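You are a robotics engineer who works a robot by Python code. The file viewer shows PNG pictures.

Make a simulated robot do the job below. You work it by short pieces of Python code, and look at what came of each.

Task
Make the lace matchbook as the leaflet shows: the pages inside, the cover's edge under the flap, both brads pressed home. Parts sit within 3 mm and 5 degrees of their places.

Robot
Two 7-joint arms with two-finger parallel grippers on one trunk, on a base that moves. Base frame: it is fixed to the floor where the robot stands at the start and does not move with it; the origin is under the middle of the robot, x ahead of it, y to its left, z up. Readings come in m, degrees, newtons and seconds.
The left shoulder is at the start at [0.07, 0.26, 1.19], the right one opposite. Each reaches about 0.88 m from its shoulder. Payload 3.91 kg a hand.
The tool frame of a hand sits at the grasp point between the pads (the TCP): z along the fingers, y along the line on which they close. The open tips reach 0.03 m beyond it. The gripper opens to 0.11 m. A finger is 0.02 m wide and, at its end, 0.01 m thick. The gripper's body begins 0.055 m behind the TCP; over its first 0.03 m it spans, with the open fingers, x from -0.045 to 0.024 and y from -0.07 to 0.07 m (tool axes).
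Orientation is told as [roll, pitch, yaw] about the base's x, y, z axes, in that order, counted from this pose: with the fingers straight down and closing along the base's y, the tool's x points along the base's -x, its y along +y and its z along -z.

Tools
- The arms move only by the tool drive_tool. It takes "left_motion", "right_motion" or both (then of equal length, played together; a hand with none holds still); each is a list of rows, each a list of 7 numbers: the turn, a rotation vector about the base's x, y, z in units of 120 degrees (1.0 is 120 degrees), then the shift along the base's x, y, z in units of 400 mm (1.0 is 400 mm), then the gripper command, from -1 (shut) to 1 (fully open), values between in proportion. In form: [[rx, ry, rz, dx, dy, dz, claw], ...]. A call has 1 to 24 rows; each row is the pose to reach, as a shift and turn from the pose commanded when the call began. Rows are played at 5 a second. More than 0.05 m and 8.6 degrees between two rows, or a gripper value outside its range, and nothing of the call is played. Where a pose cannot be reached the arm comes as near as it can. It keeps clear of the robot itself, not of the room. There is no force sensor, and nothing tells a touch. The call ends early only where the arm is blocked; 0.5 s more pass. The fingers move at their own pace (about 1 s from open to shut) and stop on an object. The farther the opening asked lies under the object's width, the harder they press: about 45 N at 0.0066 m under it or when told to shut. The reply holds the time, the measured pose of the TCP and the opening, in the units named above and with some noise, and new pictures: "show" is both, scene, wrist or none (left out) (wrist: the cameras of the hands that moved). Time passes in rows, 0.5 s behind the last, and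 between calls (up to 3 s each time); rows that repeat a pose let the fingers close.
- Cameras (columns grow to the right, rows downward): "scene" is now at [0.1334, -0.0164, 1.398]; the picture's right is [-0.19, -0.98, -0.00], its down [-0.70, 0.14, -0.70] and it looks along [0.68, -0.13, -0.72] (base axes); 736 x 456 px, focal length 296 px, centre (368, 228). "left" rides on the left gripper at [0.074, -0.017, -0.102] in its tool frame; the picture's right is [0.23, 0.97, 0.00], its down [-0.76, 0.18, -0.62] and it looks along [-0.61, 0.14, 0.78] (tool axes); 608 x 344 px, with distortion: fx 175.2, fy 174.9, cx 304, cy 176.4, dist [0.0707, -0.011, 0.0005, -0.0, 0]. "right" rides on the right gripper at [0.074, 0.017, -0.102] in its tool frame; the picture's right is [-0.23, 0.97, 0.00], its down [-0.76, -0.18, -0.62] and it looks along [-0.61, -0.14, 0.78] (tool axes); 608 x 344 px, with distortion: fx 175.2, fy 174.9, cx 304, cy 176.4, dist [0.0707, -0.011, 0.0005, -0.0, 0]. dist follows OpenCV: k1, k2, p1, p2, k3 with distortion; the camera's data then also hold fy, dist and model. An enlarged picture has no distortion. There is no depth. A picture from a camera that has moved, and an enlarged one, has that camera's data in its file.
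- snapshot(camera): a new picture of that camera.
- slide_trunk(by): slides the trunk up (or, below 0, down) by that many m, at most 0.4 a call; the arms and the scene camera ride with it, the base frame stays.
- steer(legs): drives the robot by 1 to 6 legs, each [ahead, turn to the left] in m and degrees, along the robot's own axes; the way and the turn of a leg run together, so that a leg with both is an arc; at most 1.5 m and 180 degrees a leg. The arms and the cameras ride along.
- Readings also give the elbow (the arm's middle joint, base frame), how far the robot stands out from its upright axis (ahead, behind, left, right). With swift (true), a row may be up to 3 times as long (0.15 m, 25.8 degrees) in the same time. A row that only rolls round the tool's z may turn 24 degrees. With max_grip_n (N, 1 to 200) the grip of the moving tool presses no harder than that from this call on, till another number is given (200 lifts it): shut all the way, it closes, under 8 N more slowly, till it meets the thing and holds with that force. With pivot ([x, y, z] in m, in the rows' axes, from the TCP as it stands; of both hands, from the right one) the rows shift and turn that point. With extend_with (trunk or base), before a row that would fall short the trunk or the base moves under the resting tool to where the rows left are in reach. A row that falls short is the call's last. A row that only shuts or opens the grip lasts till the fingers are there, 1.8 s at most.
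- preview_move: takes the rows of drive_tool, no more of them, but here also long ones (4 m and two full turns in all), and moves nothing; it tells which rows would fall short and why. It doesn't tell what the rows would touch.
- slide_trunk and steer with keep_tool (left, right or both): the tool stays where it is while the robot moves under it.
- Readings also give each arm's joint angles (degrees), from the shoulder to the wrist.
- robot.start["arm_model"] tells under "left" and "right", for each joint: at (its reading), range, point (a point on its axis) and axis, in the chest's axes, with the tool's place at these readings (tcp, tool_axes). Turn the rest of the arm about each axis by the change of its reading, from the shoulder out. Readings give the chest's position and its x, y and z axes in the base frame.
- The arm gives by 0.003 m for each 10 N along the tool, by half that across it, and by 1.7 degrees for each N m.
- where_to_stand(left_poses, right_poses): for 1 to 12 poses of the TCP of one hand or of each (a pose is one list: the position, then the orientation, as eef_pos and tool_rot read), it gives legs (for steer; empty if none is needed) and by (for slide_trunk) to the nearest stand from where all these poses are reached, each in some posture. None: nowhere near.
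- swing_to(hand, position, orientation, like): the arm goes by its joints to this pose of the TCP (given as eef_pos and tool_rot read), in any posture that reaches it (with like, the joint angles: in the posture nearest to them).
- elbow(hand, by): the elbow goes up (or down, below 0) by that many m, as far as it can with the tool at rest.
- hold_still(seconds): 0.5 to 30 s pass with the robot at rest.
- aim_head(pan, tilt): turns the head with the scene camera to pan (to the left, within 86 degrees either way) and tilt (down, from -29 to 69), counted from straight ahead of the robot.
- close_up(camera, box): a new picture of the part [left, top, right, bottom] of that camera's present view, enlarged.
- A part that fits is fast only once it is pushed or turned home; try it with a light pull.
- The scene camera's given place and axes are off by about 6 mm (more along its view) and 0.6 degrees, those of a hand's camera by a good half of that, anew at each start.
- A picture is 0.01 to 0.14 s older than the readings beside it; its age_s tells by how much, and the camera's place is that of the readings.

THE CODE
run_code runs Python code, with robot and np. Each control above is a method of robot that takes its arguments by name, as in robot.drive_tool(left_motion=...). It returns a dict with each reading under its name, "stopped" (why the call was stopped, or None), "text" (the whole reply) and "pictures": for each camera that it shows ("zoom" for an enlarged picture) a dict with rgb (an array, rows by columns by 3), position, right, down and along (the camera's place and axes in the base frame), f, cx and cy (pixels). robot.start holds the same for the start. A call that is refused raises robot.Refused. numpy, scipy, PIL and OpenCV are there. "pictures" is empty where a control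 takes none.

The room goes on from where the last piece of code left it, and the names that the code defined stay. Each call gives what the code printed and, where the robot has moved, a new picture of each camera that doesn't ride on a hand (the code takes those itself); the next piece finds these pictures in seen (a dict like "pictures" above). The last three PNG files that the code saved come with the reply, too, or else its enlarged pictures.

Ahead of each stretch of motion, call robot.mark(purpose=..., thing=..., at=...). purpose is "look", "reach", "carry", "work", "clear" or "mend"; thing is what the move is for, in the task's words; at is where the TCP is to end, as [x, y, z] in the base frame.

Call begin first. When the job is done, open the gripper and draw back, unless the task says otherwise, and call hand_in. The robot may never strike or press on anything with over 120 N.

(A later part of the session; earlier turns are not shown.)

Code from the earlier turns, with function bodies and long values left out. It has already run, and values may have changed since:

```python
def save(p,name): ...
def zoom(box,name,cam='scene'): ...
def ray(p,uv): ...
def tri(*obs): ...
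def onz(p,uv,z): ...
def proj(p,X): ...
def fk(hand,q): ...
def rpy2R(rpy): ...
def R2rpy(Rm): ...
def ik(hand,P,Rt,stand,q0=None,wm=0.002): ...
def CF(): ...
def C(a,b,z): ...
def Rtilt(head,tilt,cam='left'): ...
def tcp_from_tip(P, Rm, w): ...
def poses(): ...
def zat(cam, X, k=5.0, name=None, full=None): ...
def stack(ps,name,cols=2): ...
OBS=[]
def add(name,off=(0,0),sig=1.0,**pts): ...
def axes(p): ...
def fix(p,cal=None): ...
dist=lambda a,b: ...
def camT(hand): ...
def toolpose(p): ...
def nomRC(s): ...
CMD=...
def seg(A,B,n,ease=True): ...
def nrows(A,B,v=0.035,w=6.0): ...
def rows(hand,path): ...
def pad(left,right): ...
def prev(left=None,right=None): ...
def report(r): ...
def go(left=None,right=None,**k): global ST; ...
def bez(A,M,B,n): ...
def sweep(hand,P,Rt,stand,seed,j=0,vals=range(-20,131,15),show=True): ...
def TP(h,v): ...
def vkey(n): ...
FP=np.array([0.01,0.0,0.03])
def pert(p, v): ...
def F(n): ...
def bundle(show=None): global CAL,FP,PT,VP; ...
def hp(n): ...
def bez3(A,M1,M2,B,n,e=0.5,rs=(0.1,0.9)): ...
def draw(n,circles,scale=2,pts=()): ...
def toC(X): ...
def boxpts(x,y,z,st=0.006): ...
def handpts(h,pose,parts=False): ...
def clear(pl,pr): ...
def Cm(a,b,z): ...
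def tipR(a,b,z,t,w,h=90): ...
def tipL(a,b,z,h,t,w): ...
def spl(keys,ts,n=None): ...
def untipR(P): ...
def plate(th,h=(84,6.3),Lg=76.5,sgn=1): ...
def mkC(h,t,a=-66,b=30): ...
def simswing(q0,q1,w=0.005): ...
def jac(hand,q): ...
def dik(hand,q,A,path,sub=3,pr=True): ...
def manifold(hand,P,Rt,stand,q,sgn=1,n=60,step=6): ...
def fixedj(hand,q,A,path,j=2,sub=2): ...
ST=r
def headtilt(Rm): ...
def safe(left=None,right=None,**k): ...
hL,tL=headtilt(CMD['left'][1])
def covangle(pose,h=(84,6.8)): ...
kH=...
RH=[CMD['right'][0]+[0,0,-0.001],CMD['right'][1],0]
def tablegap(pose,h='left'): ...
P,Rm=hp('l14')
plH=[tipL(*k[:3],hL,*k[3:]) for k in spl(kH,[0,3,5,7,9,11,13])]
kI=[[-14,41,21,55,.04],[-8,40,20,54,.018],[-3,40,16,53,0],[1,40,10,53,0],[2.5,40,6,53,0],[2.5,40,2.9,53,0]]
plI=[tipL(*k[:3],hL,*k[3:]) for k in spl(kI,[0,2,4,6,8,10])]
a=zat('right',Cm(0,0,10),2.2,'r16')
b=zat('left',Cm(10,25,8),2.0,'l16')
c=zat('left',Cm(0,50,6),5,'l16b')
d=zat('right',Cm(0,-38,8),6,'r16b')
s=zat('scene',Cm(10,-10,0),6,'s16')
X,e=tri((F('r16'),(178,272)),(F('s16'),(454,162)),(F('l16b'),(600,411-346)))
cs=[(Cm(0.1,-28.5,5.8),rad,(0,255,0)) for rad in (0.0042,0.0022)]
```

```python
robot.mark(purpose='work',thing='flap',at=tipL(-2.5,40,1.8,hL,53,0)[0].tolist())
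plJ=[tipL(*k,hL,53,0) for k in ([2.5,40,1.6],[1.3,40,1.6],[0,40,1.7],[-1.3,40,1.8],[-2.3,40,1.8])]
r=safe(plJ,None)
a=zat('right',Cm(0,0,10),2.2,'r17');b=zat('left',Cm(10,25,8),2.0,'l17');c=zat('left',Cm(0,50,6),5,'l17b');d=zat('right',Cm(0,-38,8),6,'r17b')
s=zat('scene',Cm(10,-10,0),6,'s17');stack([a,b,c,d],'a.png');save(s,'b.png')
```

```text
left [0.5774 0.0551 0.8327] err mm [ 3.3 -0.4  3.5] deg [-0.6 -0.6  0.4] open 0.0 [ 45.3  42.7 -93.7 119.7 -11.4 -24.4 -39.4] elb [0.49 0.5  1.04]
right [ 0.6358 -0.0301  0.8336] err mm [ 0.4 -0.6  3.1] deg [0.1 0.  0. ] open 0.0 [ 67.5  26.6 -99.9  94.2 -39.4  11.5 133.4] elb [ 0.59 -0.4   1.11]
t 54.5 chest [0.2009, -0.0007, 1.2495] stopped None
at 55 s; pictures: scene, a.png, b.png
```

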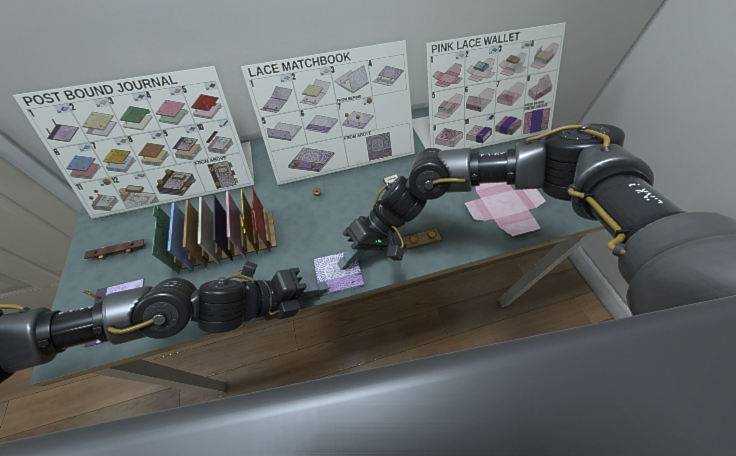

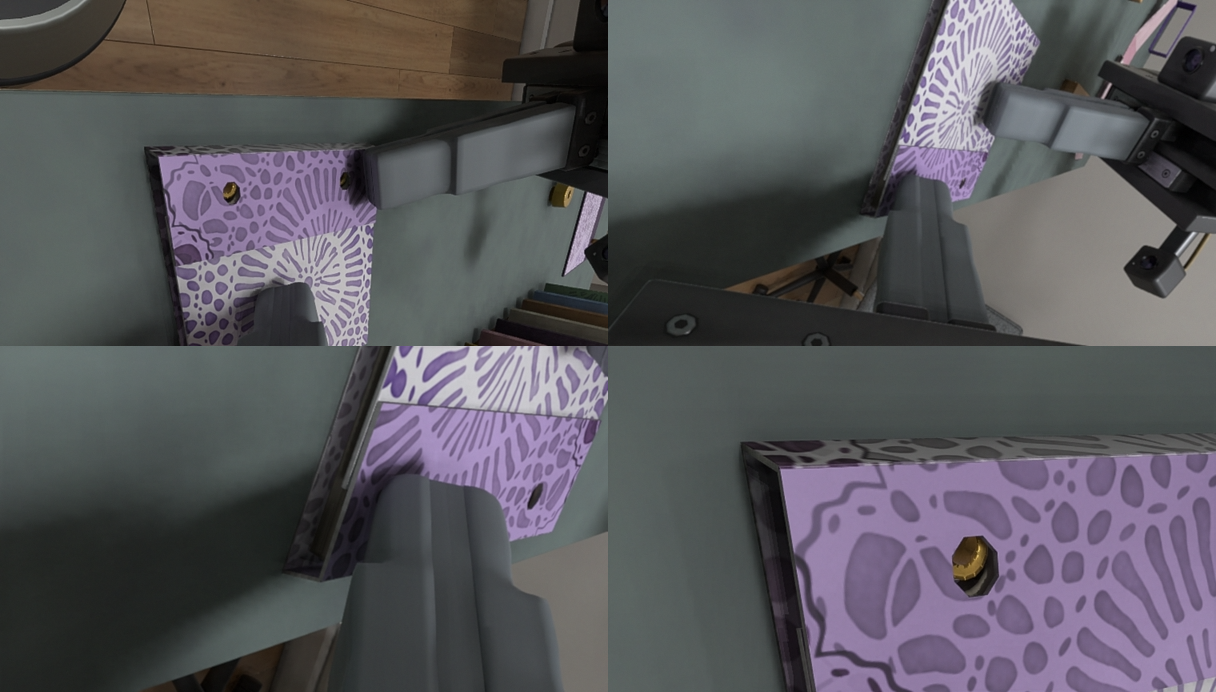

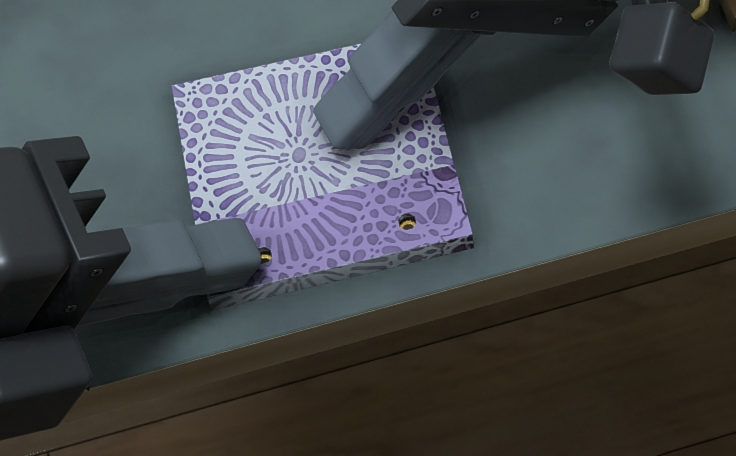

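```python
X,e=tri((F('r17b'),(975.5-608,566-346)),(F('s17'),(407.5,221.5)),(F('l17b'),(535,496-346)));print('holeR',toC(X),e)
X,e=tri((F('r17b'),(779-608,469-346)),(F('s17'),(472,235)));print('outer crease R',toC(X),e)
X,e=tri((F('r17b'),(740-608,442-346)),(F('s17'),(474,248)));print('inner crease R',toC(X),e)
plJ=[tipL(*k,hL,53,0) for k in ([-3.1,40,1.9],[-3.9,40,2.0])]
r=safe(plJ,None)
c=zat('left',Cm(0,50,6),5,'l18b');d=zat('right',Cm(0,-38,8),6,'r18b');e=zat('right',Cm(0,25,8),6,'r18c')
s=zat('scene',Cm(10,-10,0),6,'s18');stack([c,d,e],'a.png');save(s,'b.png')
```

```text
holeR [  2.2 -27.7   8.2] [0.9, 0.7, 0.4]
outer crease R [ -8.8 -50.5   8.1] [0.8, 0.8]
inner crease R [-11.4 -50.7   0.8] [0.7, 0.7]
left [0.5752 0.0547 0.8333] err mm [ 2.7 -0.7  3.9] deg [-0.7 -0.5  0.4] open 0.0 [ 45.1  42.7 -93.7 120.  -11.4 -24.7 -39.4] elb [0.49 0.49 1.04]
right [ 0.6355 -0.03    0.8336] err mm [ 0.1 -0.5  3.1] deg [0.1 0.  0. ] open 0.0 [ 67.5  26.6 -99.9  94.1 -39.4  11.5 133.4] elb [ 0.59 -0.4   1.11]
t 55.3 chest [0.2007, -0.0007, 1.2495] stopped None
at 56 s; pictures: scene, a.png, b.png
```

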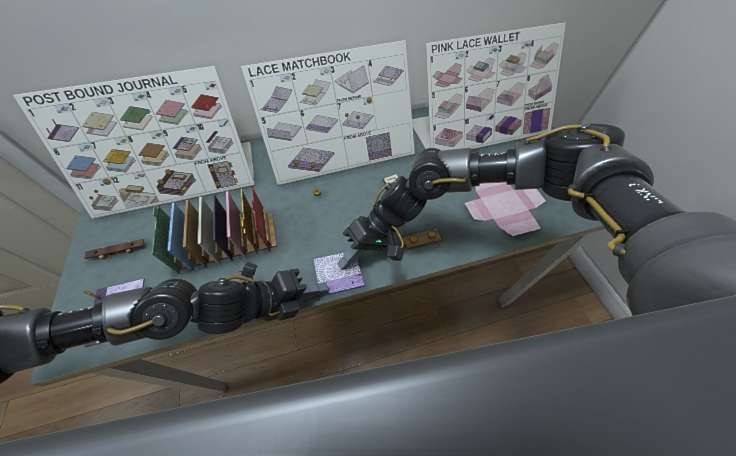

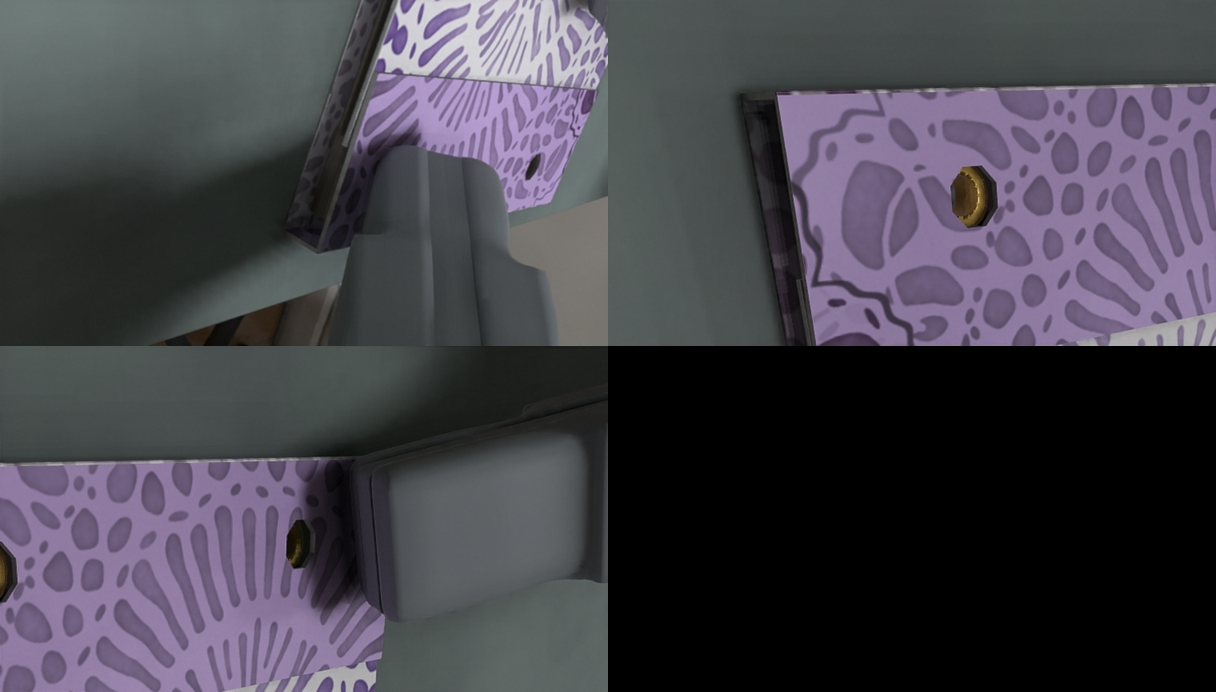

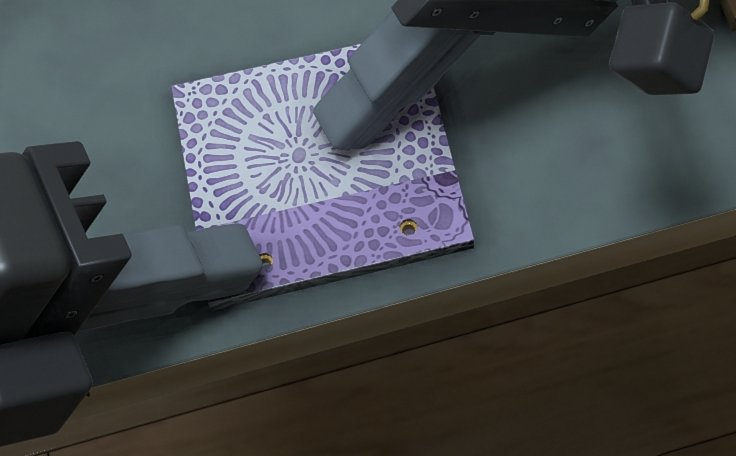

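```python
X,e=tri((F('r18b'),(974.5-608,196.5)),(F('s18'),(408.5,227)),(F('l18b'),(533,167)));print('holeR',toC(X),e)
X,e=tri((F('r18b'),(777-608,93)),(F('s18'),(473,240)));print('outer crease R',toC(X),e)
X,e=tri((F('r18b'),(741-608,94)),(F('s18'),(474,248)));print('inner crease R',toC(X),e)
# brads: overlay cylinders on earlier pictures
def cyl(c,r,z0,z1,col=(0,255,0)): return [(np.r_[c[:2],z0],r,col),(np.r_[c[:2],z1],r,(255,0,0))]
bR=tri((F('r1br'),(824-608,465-346)),(F('l1br'),(180,852-692)),(F('s1pg'),(1257-736,352)));bL=tri((F('r1br'),(1009-608,387-346)),(F('l1br'),(355,873-692)),(F('s1pg'),(1141-736,381)))
print(bR,bL,[PT[k] for k in ('hNL','hNR','hFL','hFR')])
cs=cyl(bR[0],0.0078,0.8113,bR[0][2])+cyl(bL[0],0.0078,0.8113,bL[0][2])
stack([draw('r1br',cs),draw('l1br',cs),draw('s1pg',cs)[450:]],'a.png',1)
```

```text
holeR [ -0.4 -27.6   8.7] [0.9, 0.6, 0.5]
outer crease R [-11.4 -50.4   8.7] [0.7, 0.7]
inner crease R [-11.5 -50.6   0.9] [0.7, 0.7]
(array([ 0.6729, -0.2416,  0.819 ]), [0.5, 0.4, 0.8]) (array([ 0.668 , -0.1939,  0.8192]), [0.3, 0.4, 0.7]) [array([ 0.6499, -0.1741,  0.8116]), array([ 0.6595, -0.2639,  0.8111]), array([ 0.6814, -0.1713,  0.8117]), array([ 0.6907, -0.2606,  0.8114])]
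at 56 s; pictures: none, as the robot has not moved
```

View /workdir/runs/start0/a.png

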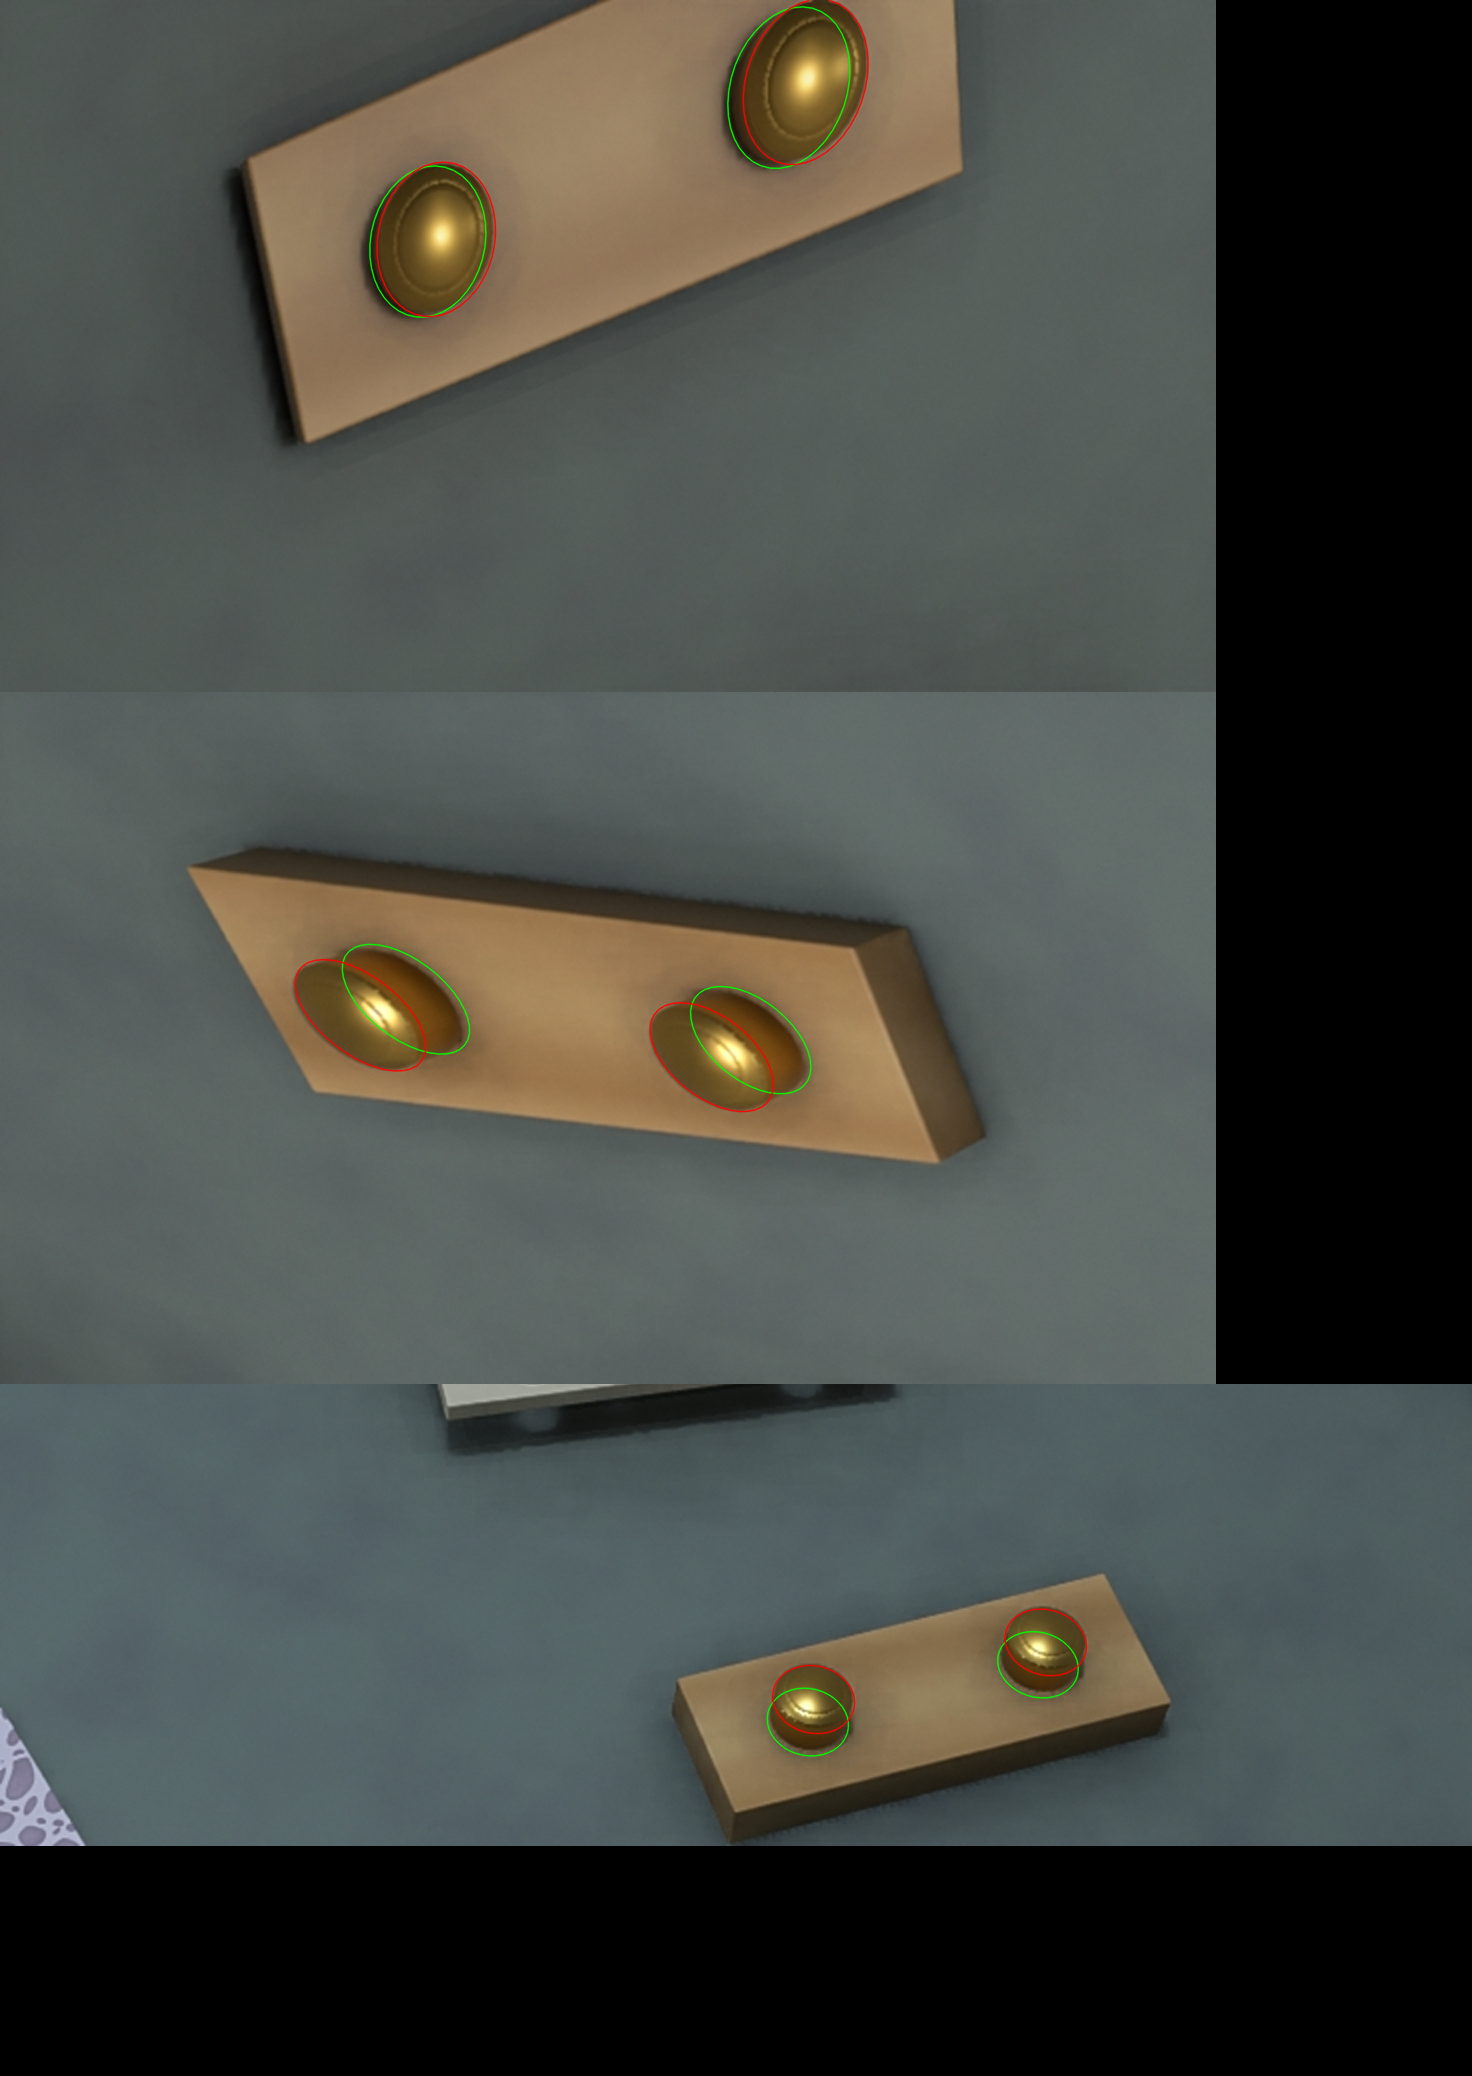

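```python
r=safe([tipL(-2.4,40,2.0,hL,53,0)],None)
d=zat('right',Cm(0,-38,8),6,'r19b');s=zat('scene',Cm(10,-10,0),6,'s19');stack([d,s],'a.png')
```

```text
left [0.5738 0.055  0.8334] err mm [-0.2 -0.5  4. ] deg [-0.7 -0.3  0.3] open 0.0 [ 45.1  42.7 -93.7 120.  -11.4 -24.6 -39.4] elb [0.49 0.49 1.04]
right [ 0.6354 -0.0299  0.8336] err mm [-0.  -0.4  3.1] deg [0.1 0.  0. ] open 0.0 [ 67.5  26.6 -99.9  94.1 -39.4  11.5 133.4] elb [ 0.59 -0.4   1.11]
t 56.2 chest [0.2005, -0.0005, 1.2496] stopped None
at 56 s; pictures: scene, a.png
```

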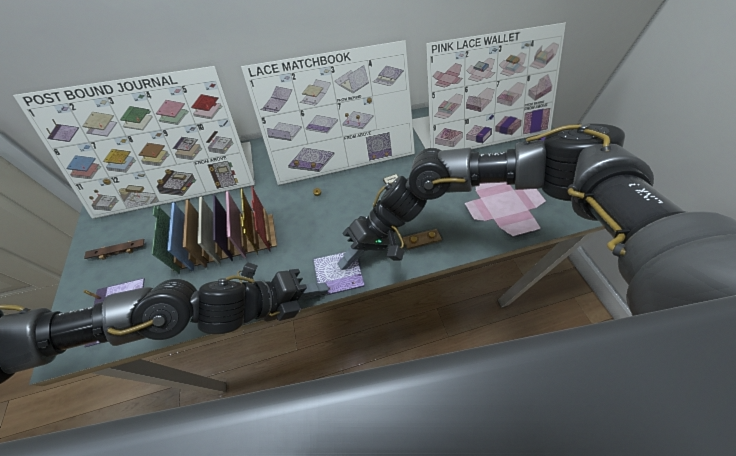

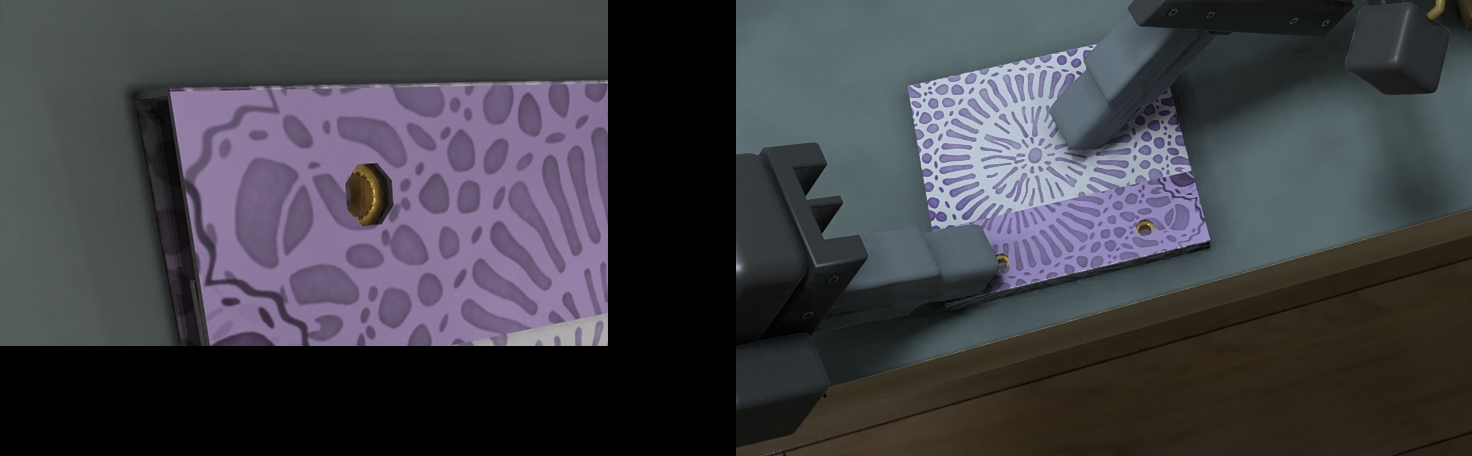

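```python
B1=np.array([0.668,-0.1939,0.8194]);B2=np.array([0.6729,-0.2416,0.8194])
Rb=rpy2R([0,0,4])
PB=[B1+[0,0,0.012+0.029],Rb,0.032]
robot.mark(purpose='reach',thing='brad',at=(B1+[0,0,0.023]).tolist())
pr=bez3(CMD['right'],CMD['right'][0]+[0,-0.005,0.055],PB[0]+[0,0.02,0.04],PB,12,rs=(0.1,0.92))
clear([CMD['left']],pr)
r=safe(None,pr)
a=zat('right',B1,3,'r20');b=zat('right',B1+[0,0,0.002],6,'r20b');c=zat('left',B1,6,'l20');d=zat('left',Cm(20,0,8),3,'l20b')
s=zat('scene',Cm(10,-10,0),6,'s20');s2=zat('scene',B1,6,'s20b');stack([a,b,c,d],'a.png');stack([s,s2],'b.png')
```

```text
gap, left low, right low: [(45, 4, 10), (52, 4, 20), (64, 4, 28), (81, 4, 36), (102, 4, 42), (126, 4, 47), (149, 4, 49), (170, 4, 48), (187, 4, 46), (197, 4, 42), (197, 4, 36), (197, 4, 31)]
left [0.5751 0.0553 0.8325] err mm [ 1.1 -0.2  3.1] deg [-0.8 -0.1  0.2] open 0.0 [ 45.4  42.8 -93.7 120.1 -11.7 -24.4 -39.1] elb [0.48 0.49 1.03]
right [ 0.6684 -0.1929  0.8617] err mm [0.4 1.  1.3] deg [ 0.1 -0.1  0. ] open 0.0317 [  86.3   26.8 -110.7  106.6  -69.2   -9.5  164.6] elb [ 0.62 -0.41  1.21]
t 59.4 chest [0.2019, -0.0002, 1.2475] stopped None
at 59 s; pictures: scene, a.png, b.png
```

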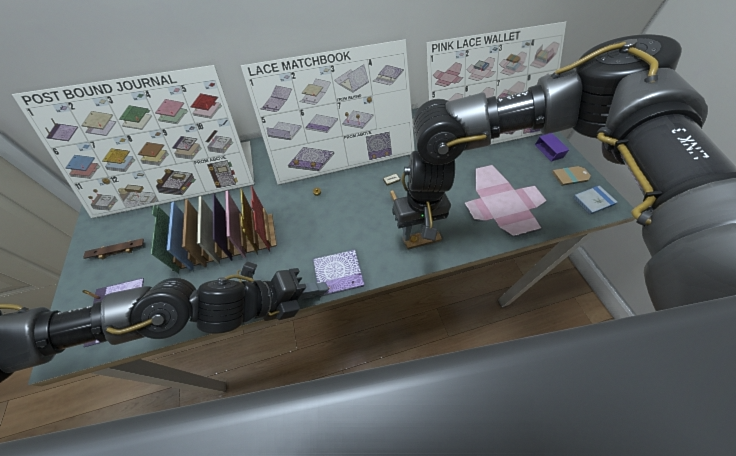

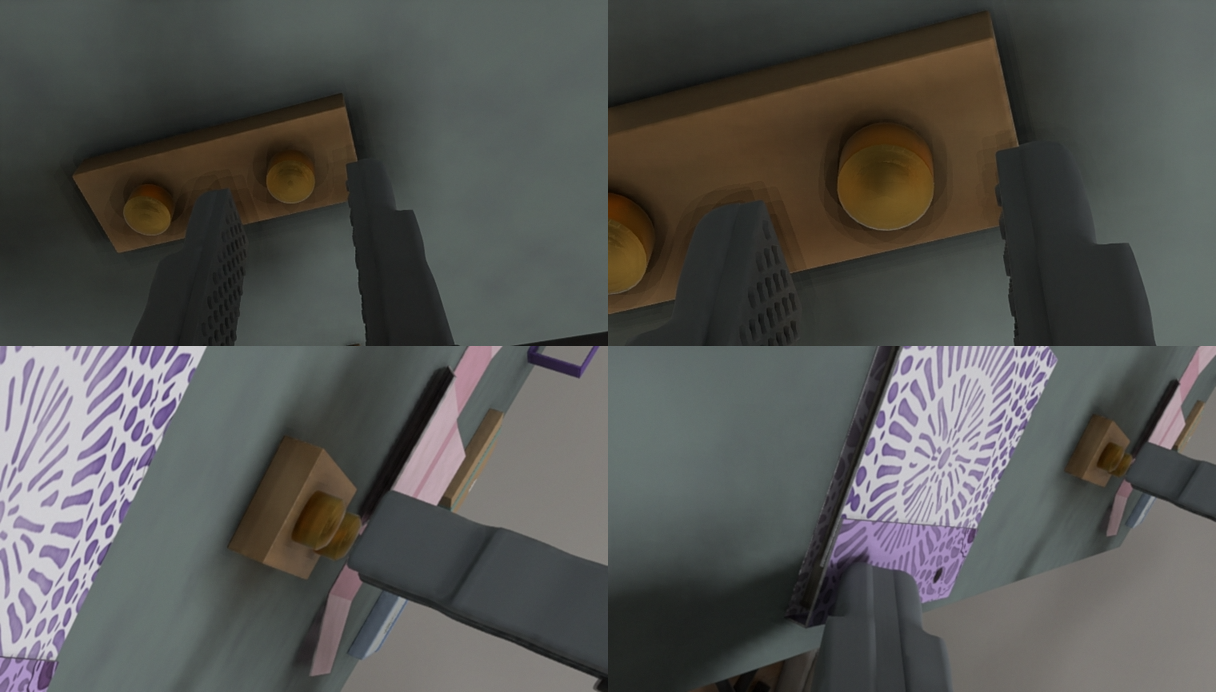

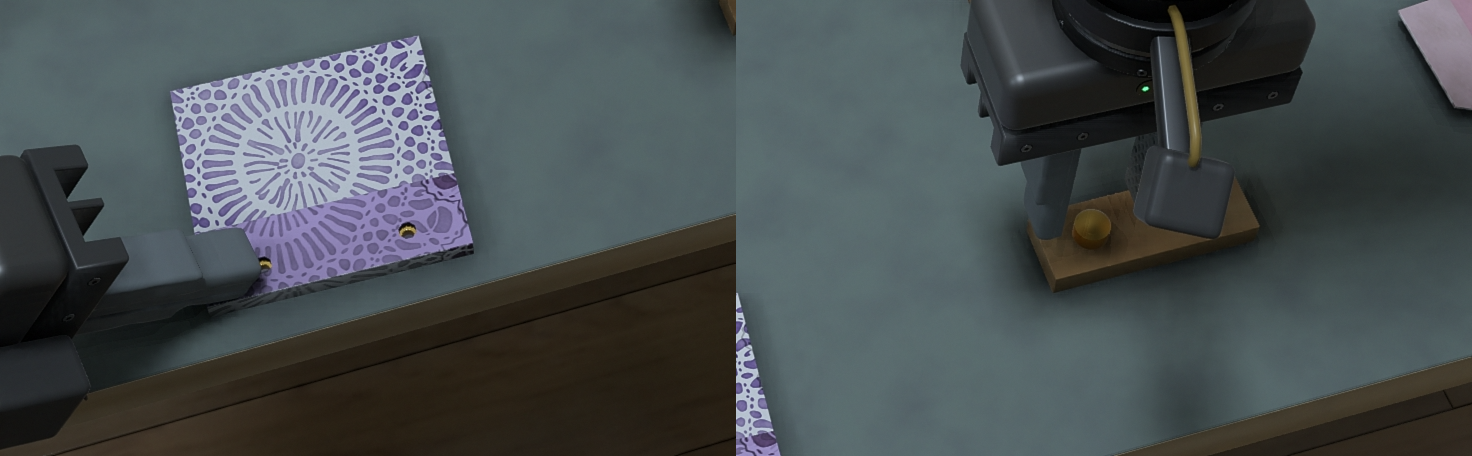

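```python
add('r20',hNL=(346,107),hNR=(73,175),hFR=(118,252))
add('r20b',(608,0),hNL=(993,38))
add('l20',(0,346),hNL=(247,557),hFL=(321,448),hNR=(308,579))
add('s20b',(736,0),hNL=(1053,281),hNR=(1260,226))
bundle(show=['hNL','hNR','hFL','hFR'])
P,Rm=hp('r20b');print(P,CMD['right'][0])
def fitcyl(n,top,z):
    X=onz(F(n),top,z);return X
X=onz(F('r20b'),(885.5-608,186.5),0.8196);print(X,Rm.T@(X-P));X2=onz(F('r20'),(147,215),0.8196);print(X2)
cs=cyl(X,0.0075,0.8116,0.8196)
fp=[P+Rm@np.array([sx*FP[0],sy*(0.0317/2+FP[1]),FP[2]]) for sx in(1,-1) for sy in (1,-1)]
stack([draw('r20b',cs,pts=fp),draw('l20',cs,pts=fp)],'a.png',1)
```

```text
rms 0.8080632071678019 [('r0pg', 'hNR', array([0.9, 2.2])), ('l1br', 'hNL', array([4.3, 0.3])), ('s2pg', 'hNL', array([0.8, 4. ])), ('r4pg', 'p4NR', array([ 0.5, -2.5])), ('l4pg', 'p4FR', array([-0.3,  2.4])), ('l11b', 'pgNLB', array([-2.9, -0.3])), ('l11', 'pgFRB', array([-0. ,  2.7])), ('l20', 'hNL', array([ 8.5, -0.3])), ('l20', 'hNR', array([-3.1, -1. ]))] fing [ 0.8  0.6  0.5 -1.5 -0.6 -0.2 -0.7  1.2 -0.7 -1.1 -1.8  0.   0.9  0.
  0.3  0.   0.8 -1.4]
scene [ 2.9  2.  -2.7] [0.03 0.13 0.13] sd [1.8 1.7 1.3]
left [-4.3 -1.2  0. ] [ 0.11 -0.28  0.05] sd [0.3 0.5 0.7]
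right [ 2.5 -2.4 -4.1] [-0.21  0.32 -0.34] sd [0.3 0.5 0.6]
FP [0.0098 0.0007 0.0291] [0.0001 0.0002 0.0007] view pert rms [0.0003 0.0004 0.0003 0.0005 0.0007 0.0006]
hFL [ 0.6815 -0.1715  0.8113] [0.4 0.4 0.7]
hFR [ 0.6907 -0.2609  0.8112] [0.4 0.4 0.7]
hNL [ 0.6509 -0.1749  0.8092] [0.4 0.4 0.8]
hNR [ 0.6595 -0.2641  0.8113] [0.4 0.4 0.7]
[ 0.6681 -0.1927  0.8626] [ 0.668  -0.1939  0.8604]
[ 0.6676 -0.1941  0.8196] [ 0.0007 -0.0014  0.043 ]
[ 0.6726 -0.2419  0.8196]
at 59 s; pictures: a.png
```

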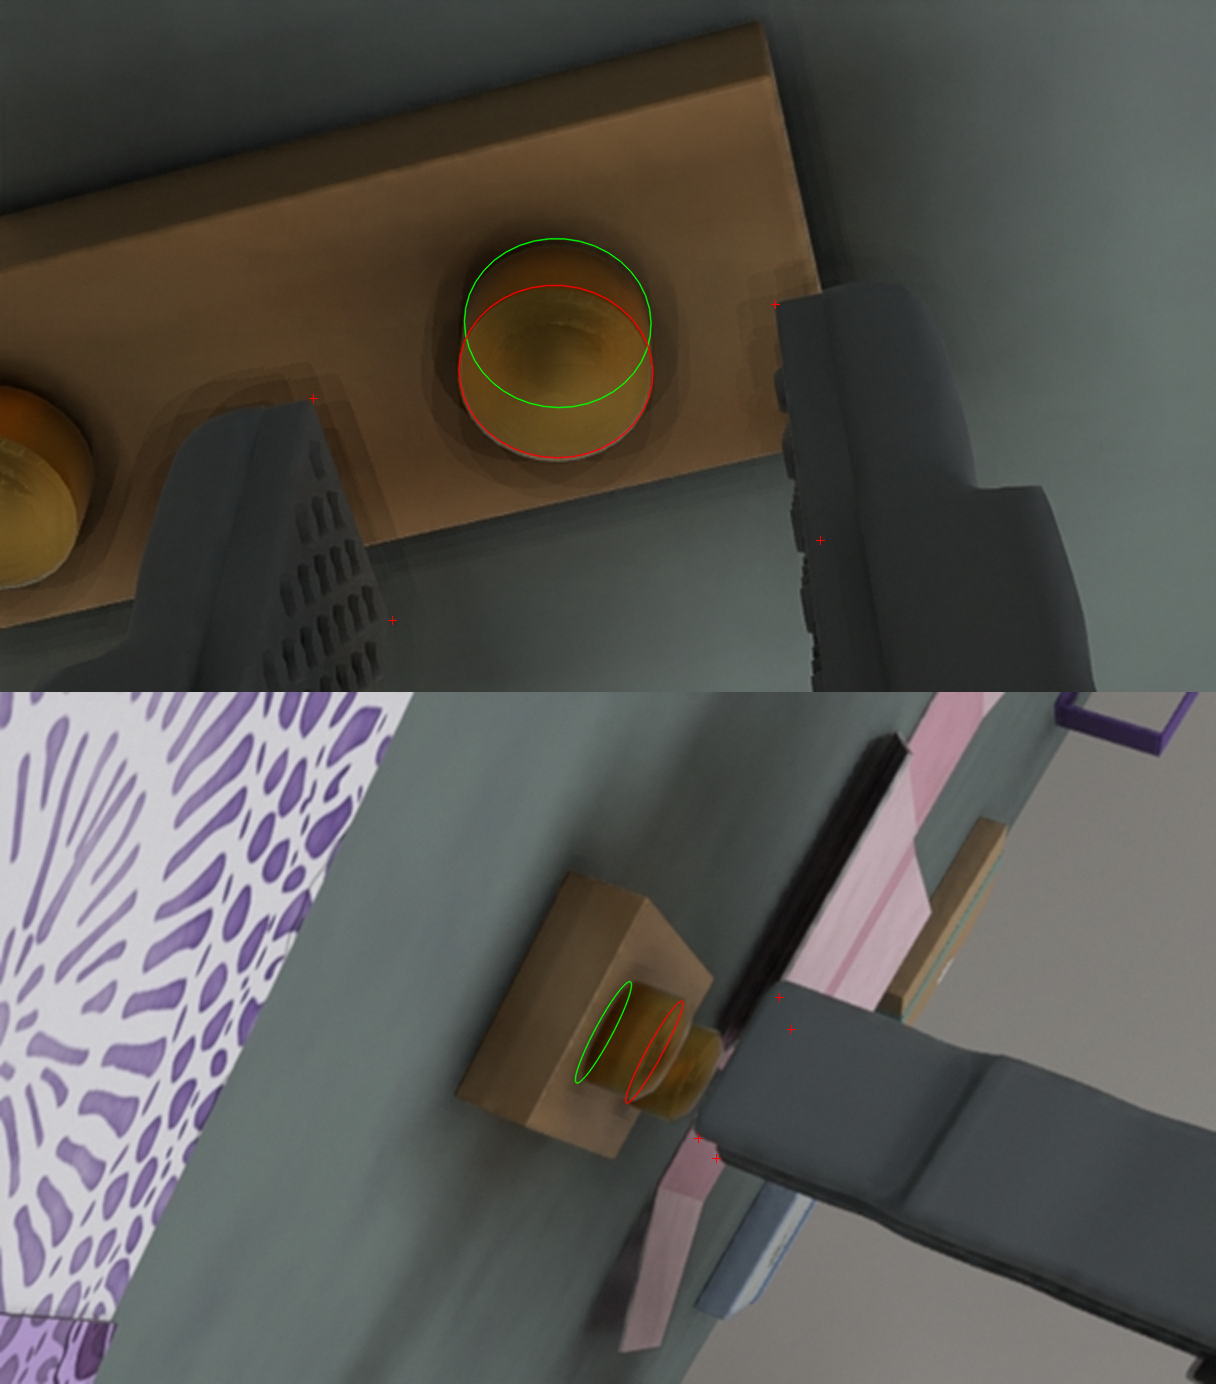

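```python
OBS=[o for o in OBS if not(o[0]=='l20' and o[1]=='hNL')];add('l20',(0,346),hNL=(263.5,563.5))
bundle(show=['hNL','hNR','hFL','hFR'])
P,Rm=hp('r20b')
X=onz(F('r20b'),(885.5-608,186.5),0.8196);v=Rm.T@(X-P);print(X,v,'hand',P-CMD['right'][0])
d=Rm@(v-[0,0,FP[2]-0.0053]);print(d)
G=[CMD['right'][0]+d,Rb,0.026]
r=safe(None,seg(CMD['right'],G,3))
a=zat('right',B1+[0,0,0.002],6,'r21b');c=zat('left',B1,6,'l21');stack([a,c],'a.png')
```

```text
rms 0.645250971466888 [('r0pg', 'hNR', array([0.8, 2.2])), ('s2pg', 'hNL', array([0.6, 3.4])), ('r4pg', 'p4NR', array([ 0.5, -2.5])), ('l4pg', 'p4FR', array([-0.3,  2.4])), ('l11b', 'pgNLB', array([-2.9, -0.3])), ('l11', 'pgFRB', array([-0.1,  2.7]))] fing [ 0.7  0.6  0.4 -1.5 -0.5 -0.2 -0.7  1.1 -0.6 -1.  -1.7  0.1  0.8  0.
  0.3  0.   0.7 -1.4]
scene [ 2.6  1.9 -2.7] [0.03 0.15 0.12] sd [1.8 1.7 1.3]
left [-4.4 -1.1 -0.1] [ 0.11 -0.28  0.04] sd [0.3 0.5 0.7]
right [ 2.6 -2.2 -4.4] [-0.23  0.3  -0.34] sd [0.3 0.5 0.6]
FP [0.0098 0.0007 0.0289] [0.0001 0.0002 0.0007] view pert rms [0.0003 0.0005 0.0003 0.0006 0.0006 0.0005]
hFL [ 0.6816 -0.1716  0.8111] [0.4 0.4 0.7]
hFR [ 0.6908 -0.2609  0.8114] [0.4 0.4 0.7]
hNL [ 0.65   -0.1743  0.8117] [0.4 0.4 0.7]
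hNR [ 0.6596 -0.2641  0.8114] [0.4 0.4 0.7]
[ 0.6678 -0.1937  0.8196] [ 0.0003 -0.0015  0.0435] hand [-0.0001  0.0017  0.0027]
[-0.0001 -0.0015 -0.0199]
left [0.575  0.0554 0.8326] err mm [ 1.  -0.1  3.2] deg [-0.8 -0.1  0.2] open 0.0 [ 45.4  42.8 -93.7 120.1 -11.7 -24.4 -39.1] elb [0.48 0.49 1.03]
right [ 0.6675 -0.1941  0.8427] err mm [-0.4  1.3  2.2] deg [ 0.1 -0.1  0. ] open 0.0257 [  83.9   26.6 -111.3  104.4  -67.8  -11.1  162.6] elb [ 0.62 -0.41  1.2 ]
t 60.3 chest [0.2018, 0.0, 1.2475] stopped None
at 60 s; pictures: scene, a.png
```

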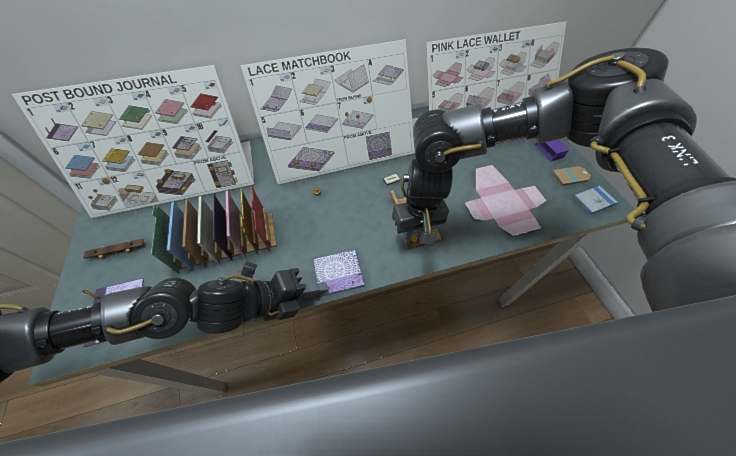

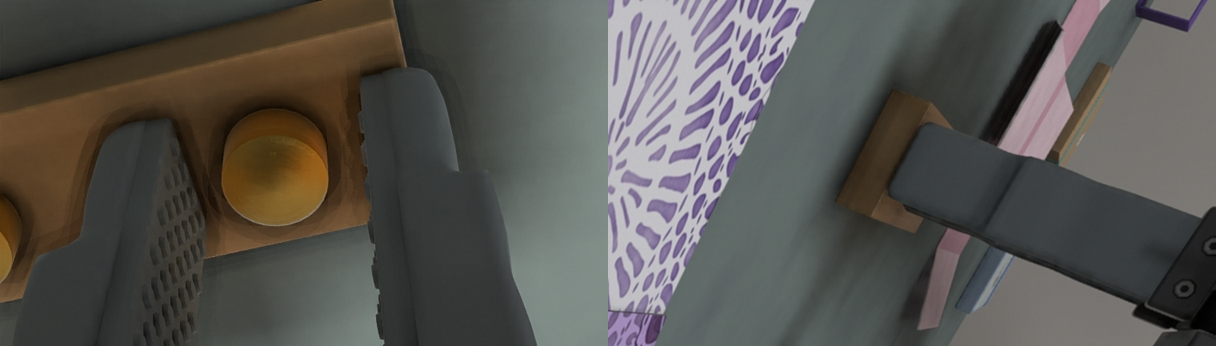

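```python
G=[CMD['right'][0].copy(),Rb,0.0]
r=go(None,[G],max_grip_n=45)
assert 0.010<r['right_opening']<0.017
h20=onz(F('s20'),(407,230),0.8084);print(toC(h20),toC(onz(F('s18'),(408.5,227),0.8084)))
PI=[np.r_[Cm(-1.5,-28.3,0)[:2]-[0,0.001],0.853],Rb,0.0]
robot.mark(purpose='carry',thing='brad',at=[PI[0][0],PI[0][1],0.838])
up=[G[0]+[0,0,0.016],Rb,0.0]
pr=seg(G,up,2,False)+bez3(up,up[0]+[0,0,0.035],PI[0]+[0.005,-0.02,0.04],PI,11)
clear([CMD['left']],pr)
r=safe(None,pr)
a=zat('right',Cm(0,-28,15),3,'r22');b=zat('right',Cm(0,-28,18),6,'r22b');c=zat('left',Cm(0,-28,16),6,'l22')
s=zat('scene',Cm(10,-10,0),6,'s22');stack([a,b,c],'a.png');save(s,'b.png')
```

```text
left [0.575  0.0555 0.8325] err mm [ 1.  -0.   3.1] deg [-0.8 -0.1  0.2] open 0.0 [ 45.4  42.9 -93.7 120.1 -11.7 -24.4 -39.1] elb [0.48 0.49 1.03]
right [ 0.6672 -0.1943  0.8427] err mm [-0.7  1.1  2.2] deg [ 0.1 -0.1  0. ] open 0.0133 [  83.9   26.6 -111.3  104.5  -67.8  -11.2  162.7] elb [ 0.62 -0.41  1.2 ]
t 61.1 chest [0.2018, -0.0001, 1.2475] stopped None
[ -0.4 -28.2   8.7] [ -0.9 -28.3   8.7]
gap, left low, right low: [(193, 4, 19), (197, 4, 27), (198, 4, 32), (196, 4, 39), (189, 4, 45), (170, 4, 50), (146, 4, 53), (116, 4, 53), (88, 4, 50), (63, 4, 44), (45, 4, 37), (34, 4, 30), (30, 4, 23)]
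NOT RUN: right hand would fall short: row 7, 8, 9, 10, 11, 12, 13 (row 7: joint 5, 7 at its end (1 is at the shoulder); short by 0.018 m and 0.0 degrees; another posture of the arm reaches the last pose; with extend_with the robot looks for a place from which the rows are in reach)
at 61 s; pictures: scene, a.png, b.png
```

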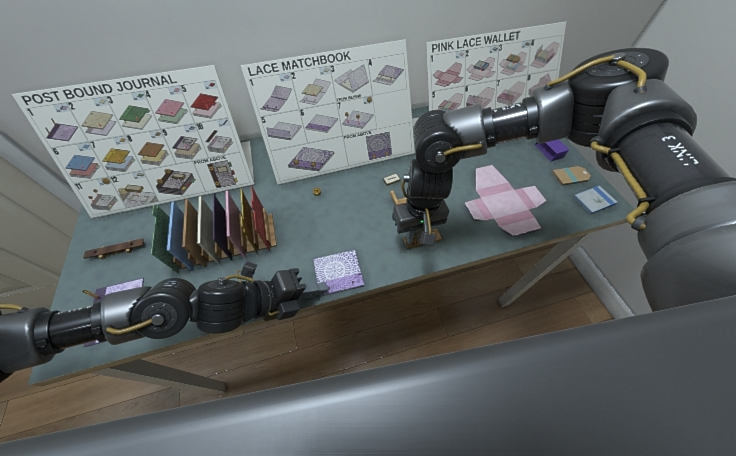

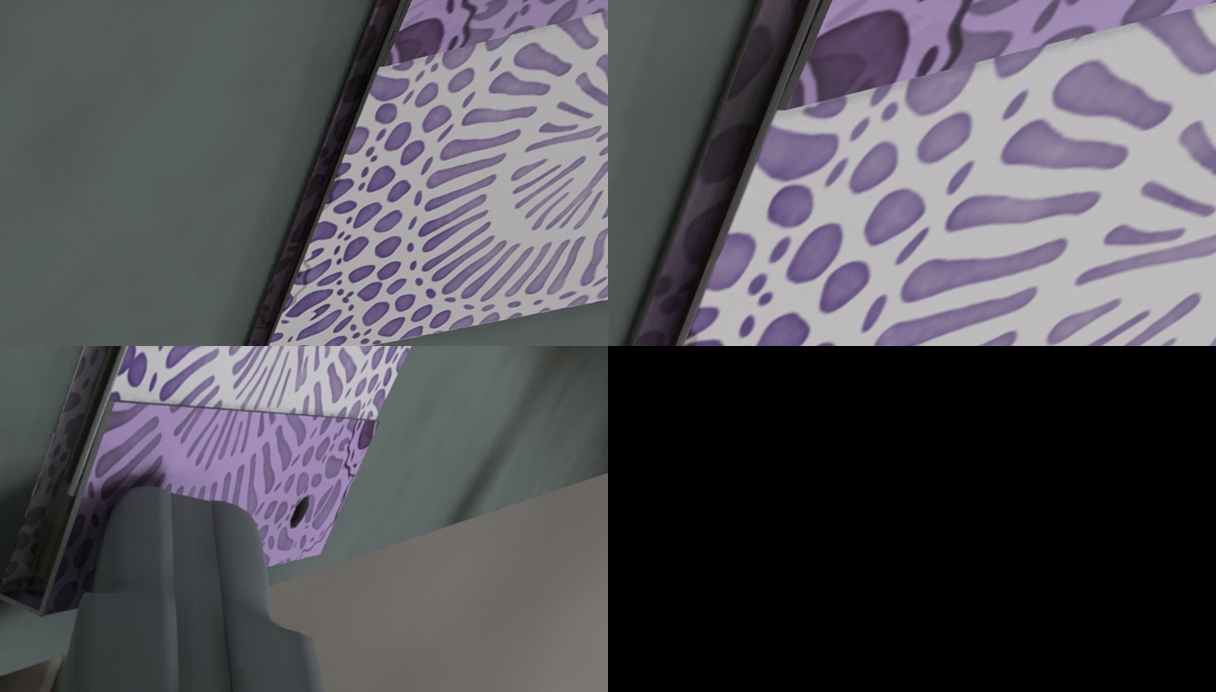

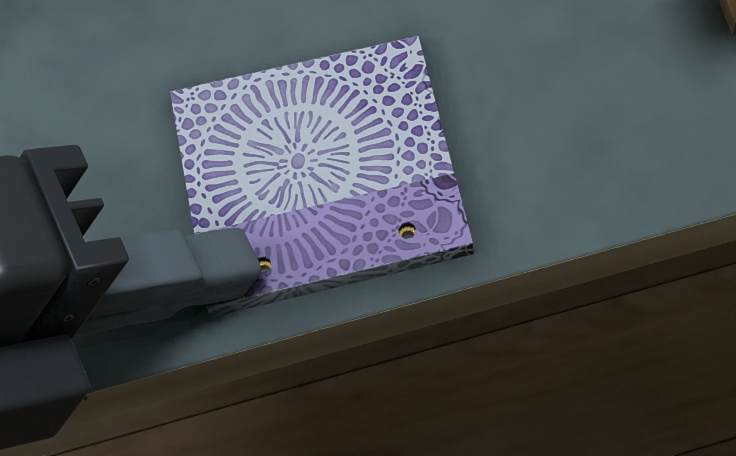

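```python
for yaw in (-12,-20,-28):
    PI[1]=rpy2R([0,0,yaw])
    pr=seg(G,up,2,False)+bez3(up,up[0]+[0,0,0.03],PI[0]+[0.005,-0.02,0.03],PI,11,rs=(0,0.7))
    low=[PI[0]-[0,0,0.02],PI[1],0.0]
    print(yaw,end=' ');prev(None,pr+[low]);clear([CMD['left']],[PI,low])
    print(ik('right',low[0],low[1],(0.202,0,0,1.25),ST['right_joint angles'])[0].round())
    sweep('right',low[0],low[1],(0.202,0,0,1.25),ST['right_joint angles'],vals=(70,80,90))
```

```text
-12 right hand would fall short: row 6, 7, 8, 9, 10, 11, 12, 13, 14 (row 6: joint 5, 7 at its end (1 is at the shoulder); short by 0.016 m and 2.0 degrees; another posture of the arm reaches the last pose; with extend_with the robot looks for a place from which the rows are in reach)
gap, left low, right low: [(29, 4, 23), (19, 4, 3)]
[ 61.  12. -84.  96. -84. -22. 172.]
     [  80.    2. -111.  106.  -72.  -15.  205.] margin -33.0 elb [ 0.64 -0.24  1.17]
     [  90.   -3. -125.  107.  -56.  -10.  210.] margin -38.0 elb [ 0.65 -0.21  1.23]
-20 right hand would fall short: row 6, 7, 8, 9, 10, 11, 12, 13, 14 (row 6: joint 5, 7 at its end (1 is at the shoulder); short by 0.023 m and 4.0 degrees; another posture of the arm reaches the last pose; with extend_with the robot looks for a place from which the rows are in reach)
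gap, left low, right low: [(31, 4, 23), (19, 4, 3)]
[ 56.  14. -78.  95. -84. -25. 172.]
     [  80.    2. -111.  106.  -72.  -15.  213.] margin -41.0 elb [ 0.64 -0.24  1.17]
     [  90.   -3. -125.  107.  -56.  -10.  218.] margin -46.0 elb [ 0.65 -0.21  1.23]
-28 right hand would fall short: row 5, 6, 7, 8, 9, 10, 11, 12, 13, 14 (row 5: joint 5, 7 at its end (1 is at the shoulder); short by 0.006 m and 2.0 degrees; another posture of the arm reaches the last pose; with extend_with the robot looks for a place from which the rows are in reach)
gap, left low, right low: [(22, 4, 23), (11, 4, 3)]
[ 48.  15. -69.  96. -84. -32. 172.]
     [  80.    2. -111.  106.  -72.  -15.  221.] margin -49.0 elb [ 0.64 -0.24  1.17]
     [  90.   -3. -125.  107.  -56.  -10.  226.] margin -54.0 elb [ 0.65 -0.21  1.23]
at 61 s; pictures: scene
```

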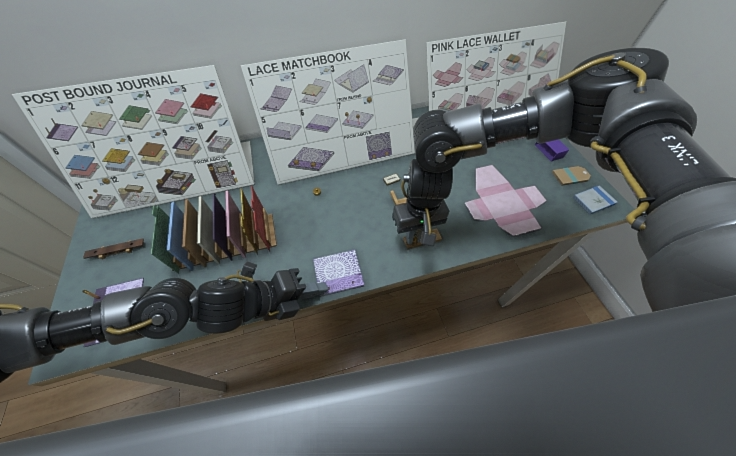

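```python
Ri=rpy2R([0,0,55]);PI[1]=Ri
pr=seg(G,up,2,False)+bez3(up,up[0]+[0,0,0.03],PI[0]+[0.005,-0.02,0.03],PI,12,rs=(0,0.9))
low=[PI[0]-[0,0,0.02],PI[1],0.0];clear([CMD['left']],pr+[low]);prev(None,pr+[low])
r=safe(None,pr)
a=zat('right',Cm(0,-28,15),3,'r22');b=zat('right',Cm(0,-28,18),6,'r22b');c=zat('left',Cm(0,-28,16),6,'l22')
s=zat('scene',Cm(10,-10,0),6,'s22');stack([a,b,c],'a.png');save(s,'b.png')
```

```text
gap, left low, right low: [(193, 4, 19), (197, 4, 27), (198, 4, 31), (197, 4, 36), (192, 4, 41), (181, 4, 45), (155, 4, 47), (124, 4, 48), (95, 4, 46), (68, 4, 43), (47, 4, 38), (32, 4, 33), (23, 4, 28), (19, 4, 23), (16, 4, 3)]
every row is in reach
left [0.575  0.0556 0.8323] err mm [1.  0.1 2.9] deg [-0.8 -0.1  0.2] open 0.0 [ 46.2  42.7 -95.2 120.  -10.6 -24.3 -39.1] elb [0.49 0.49 1.04]
right [ 0.5852 -0.0299  0.853 ] err mm [0.1 0.8 0. ] deg [ 0.   0.  -0.2] open 0.0133 [  84.6    1.2 -112.   108.2  -70.5  -11.9  141.2] elb [ 0.65 -0.24  1.2 ]
t 64.4 chest [0.201, -0.0003, 1.2484] stopped None
at 64 s; pictures: scene, a.png, b.png
```

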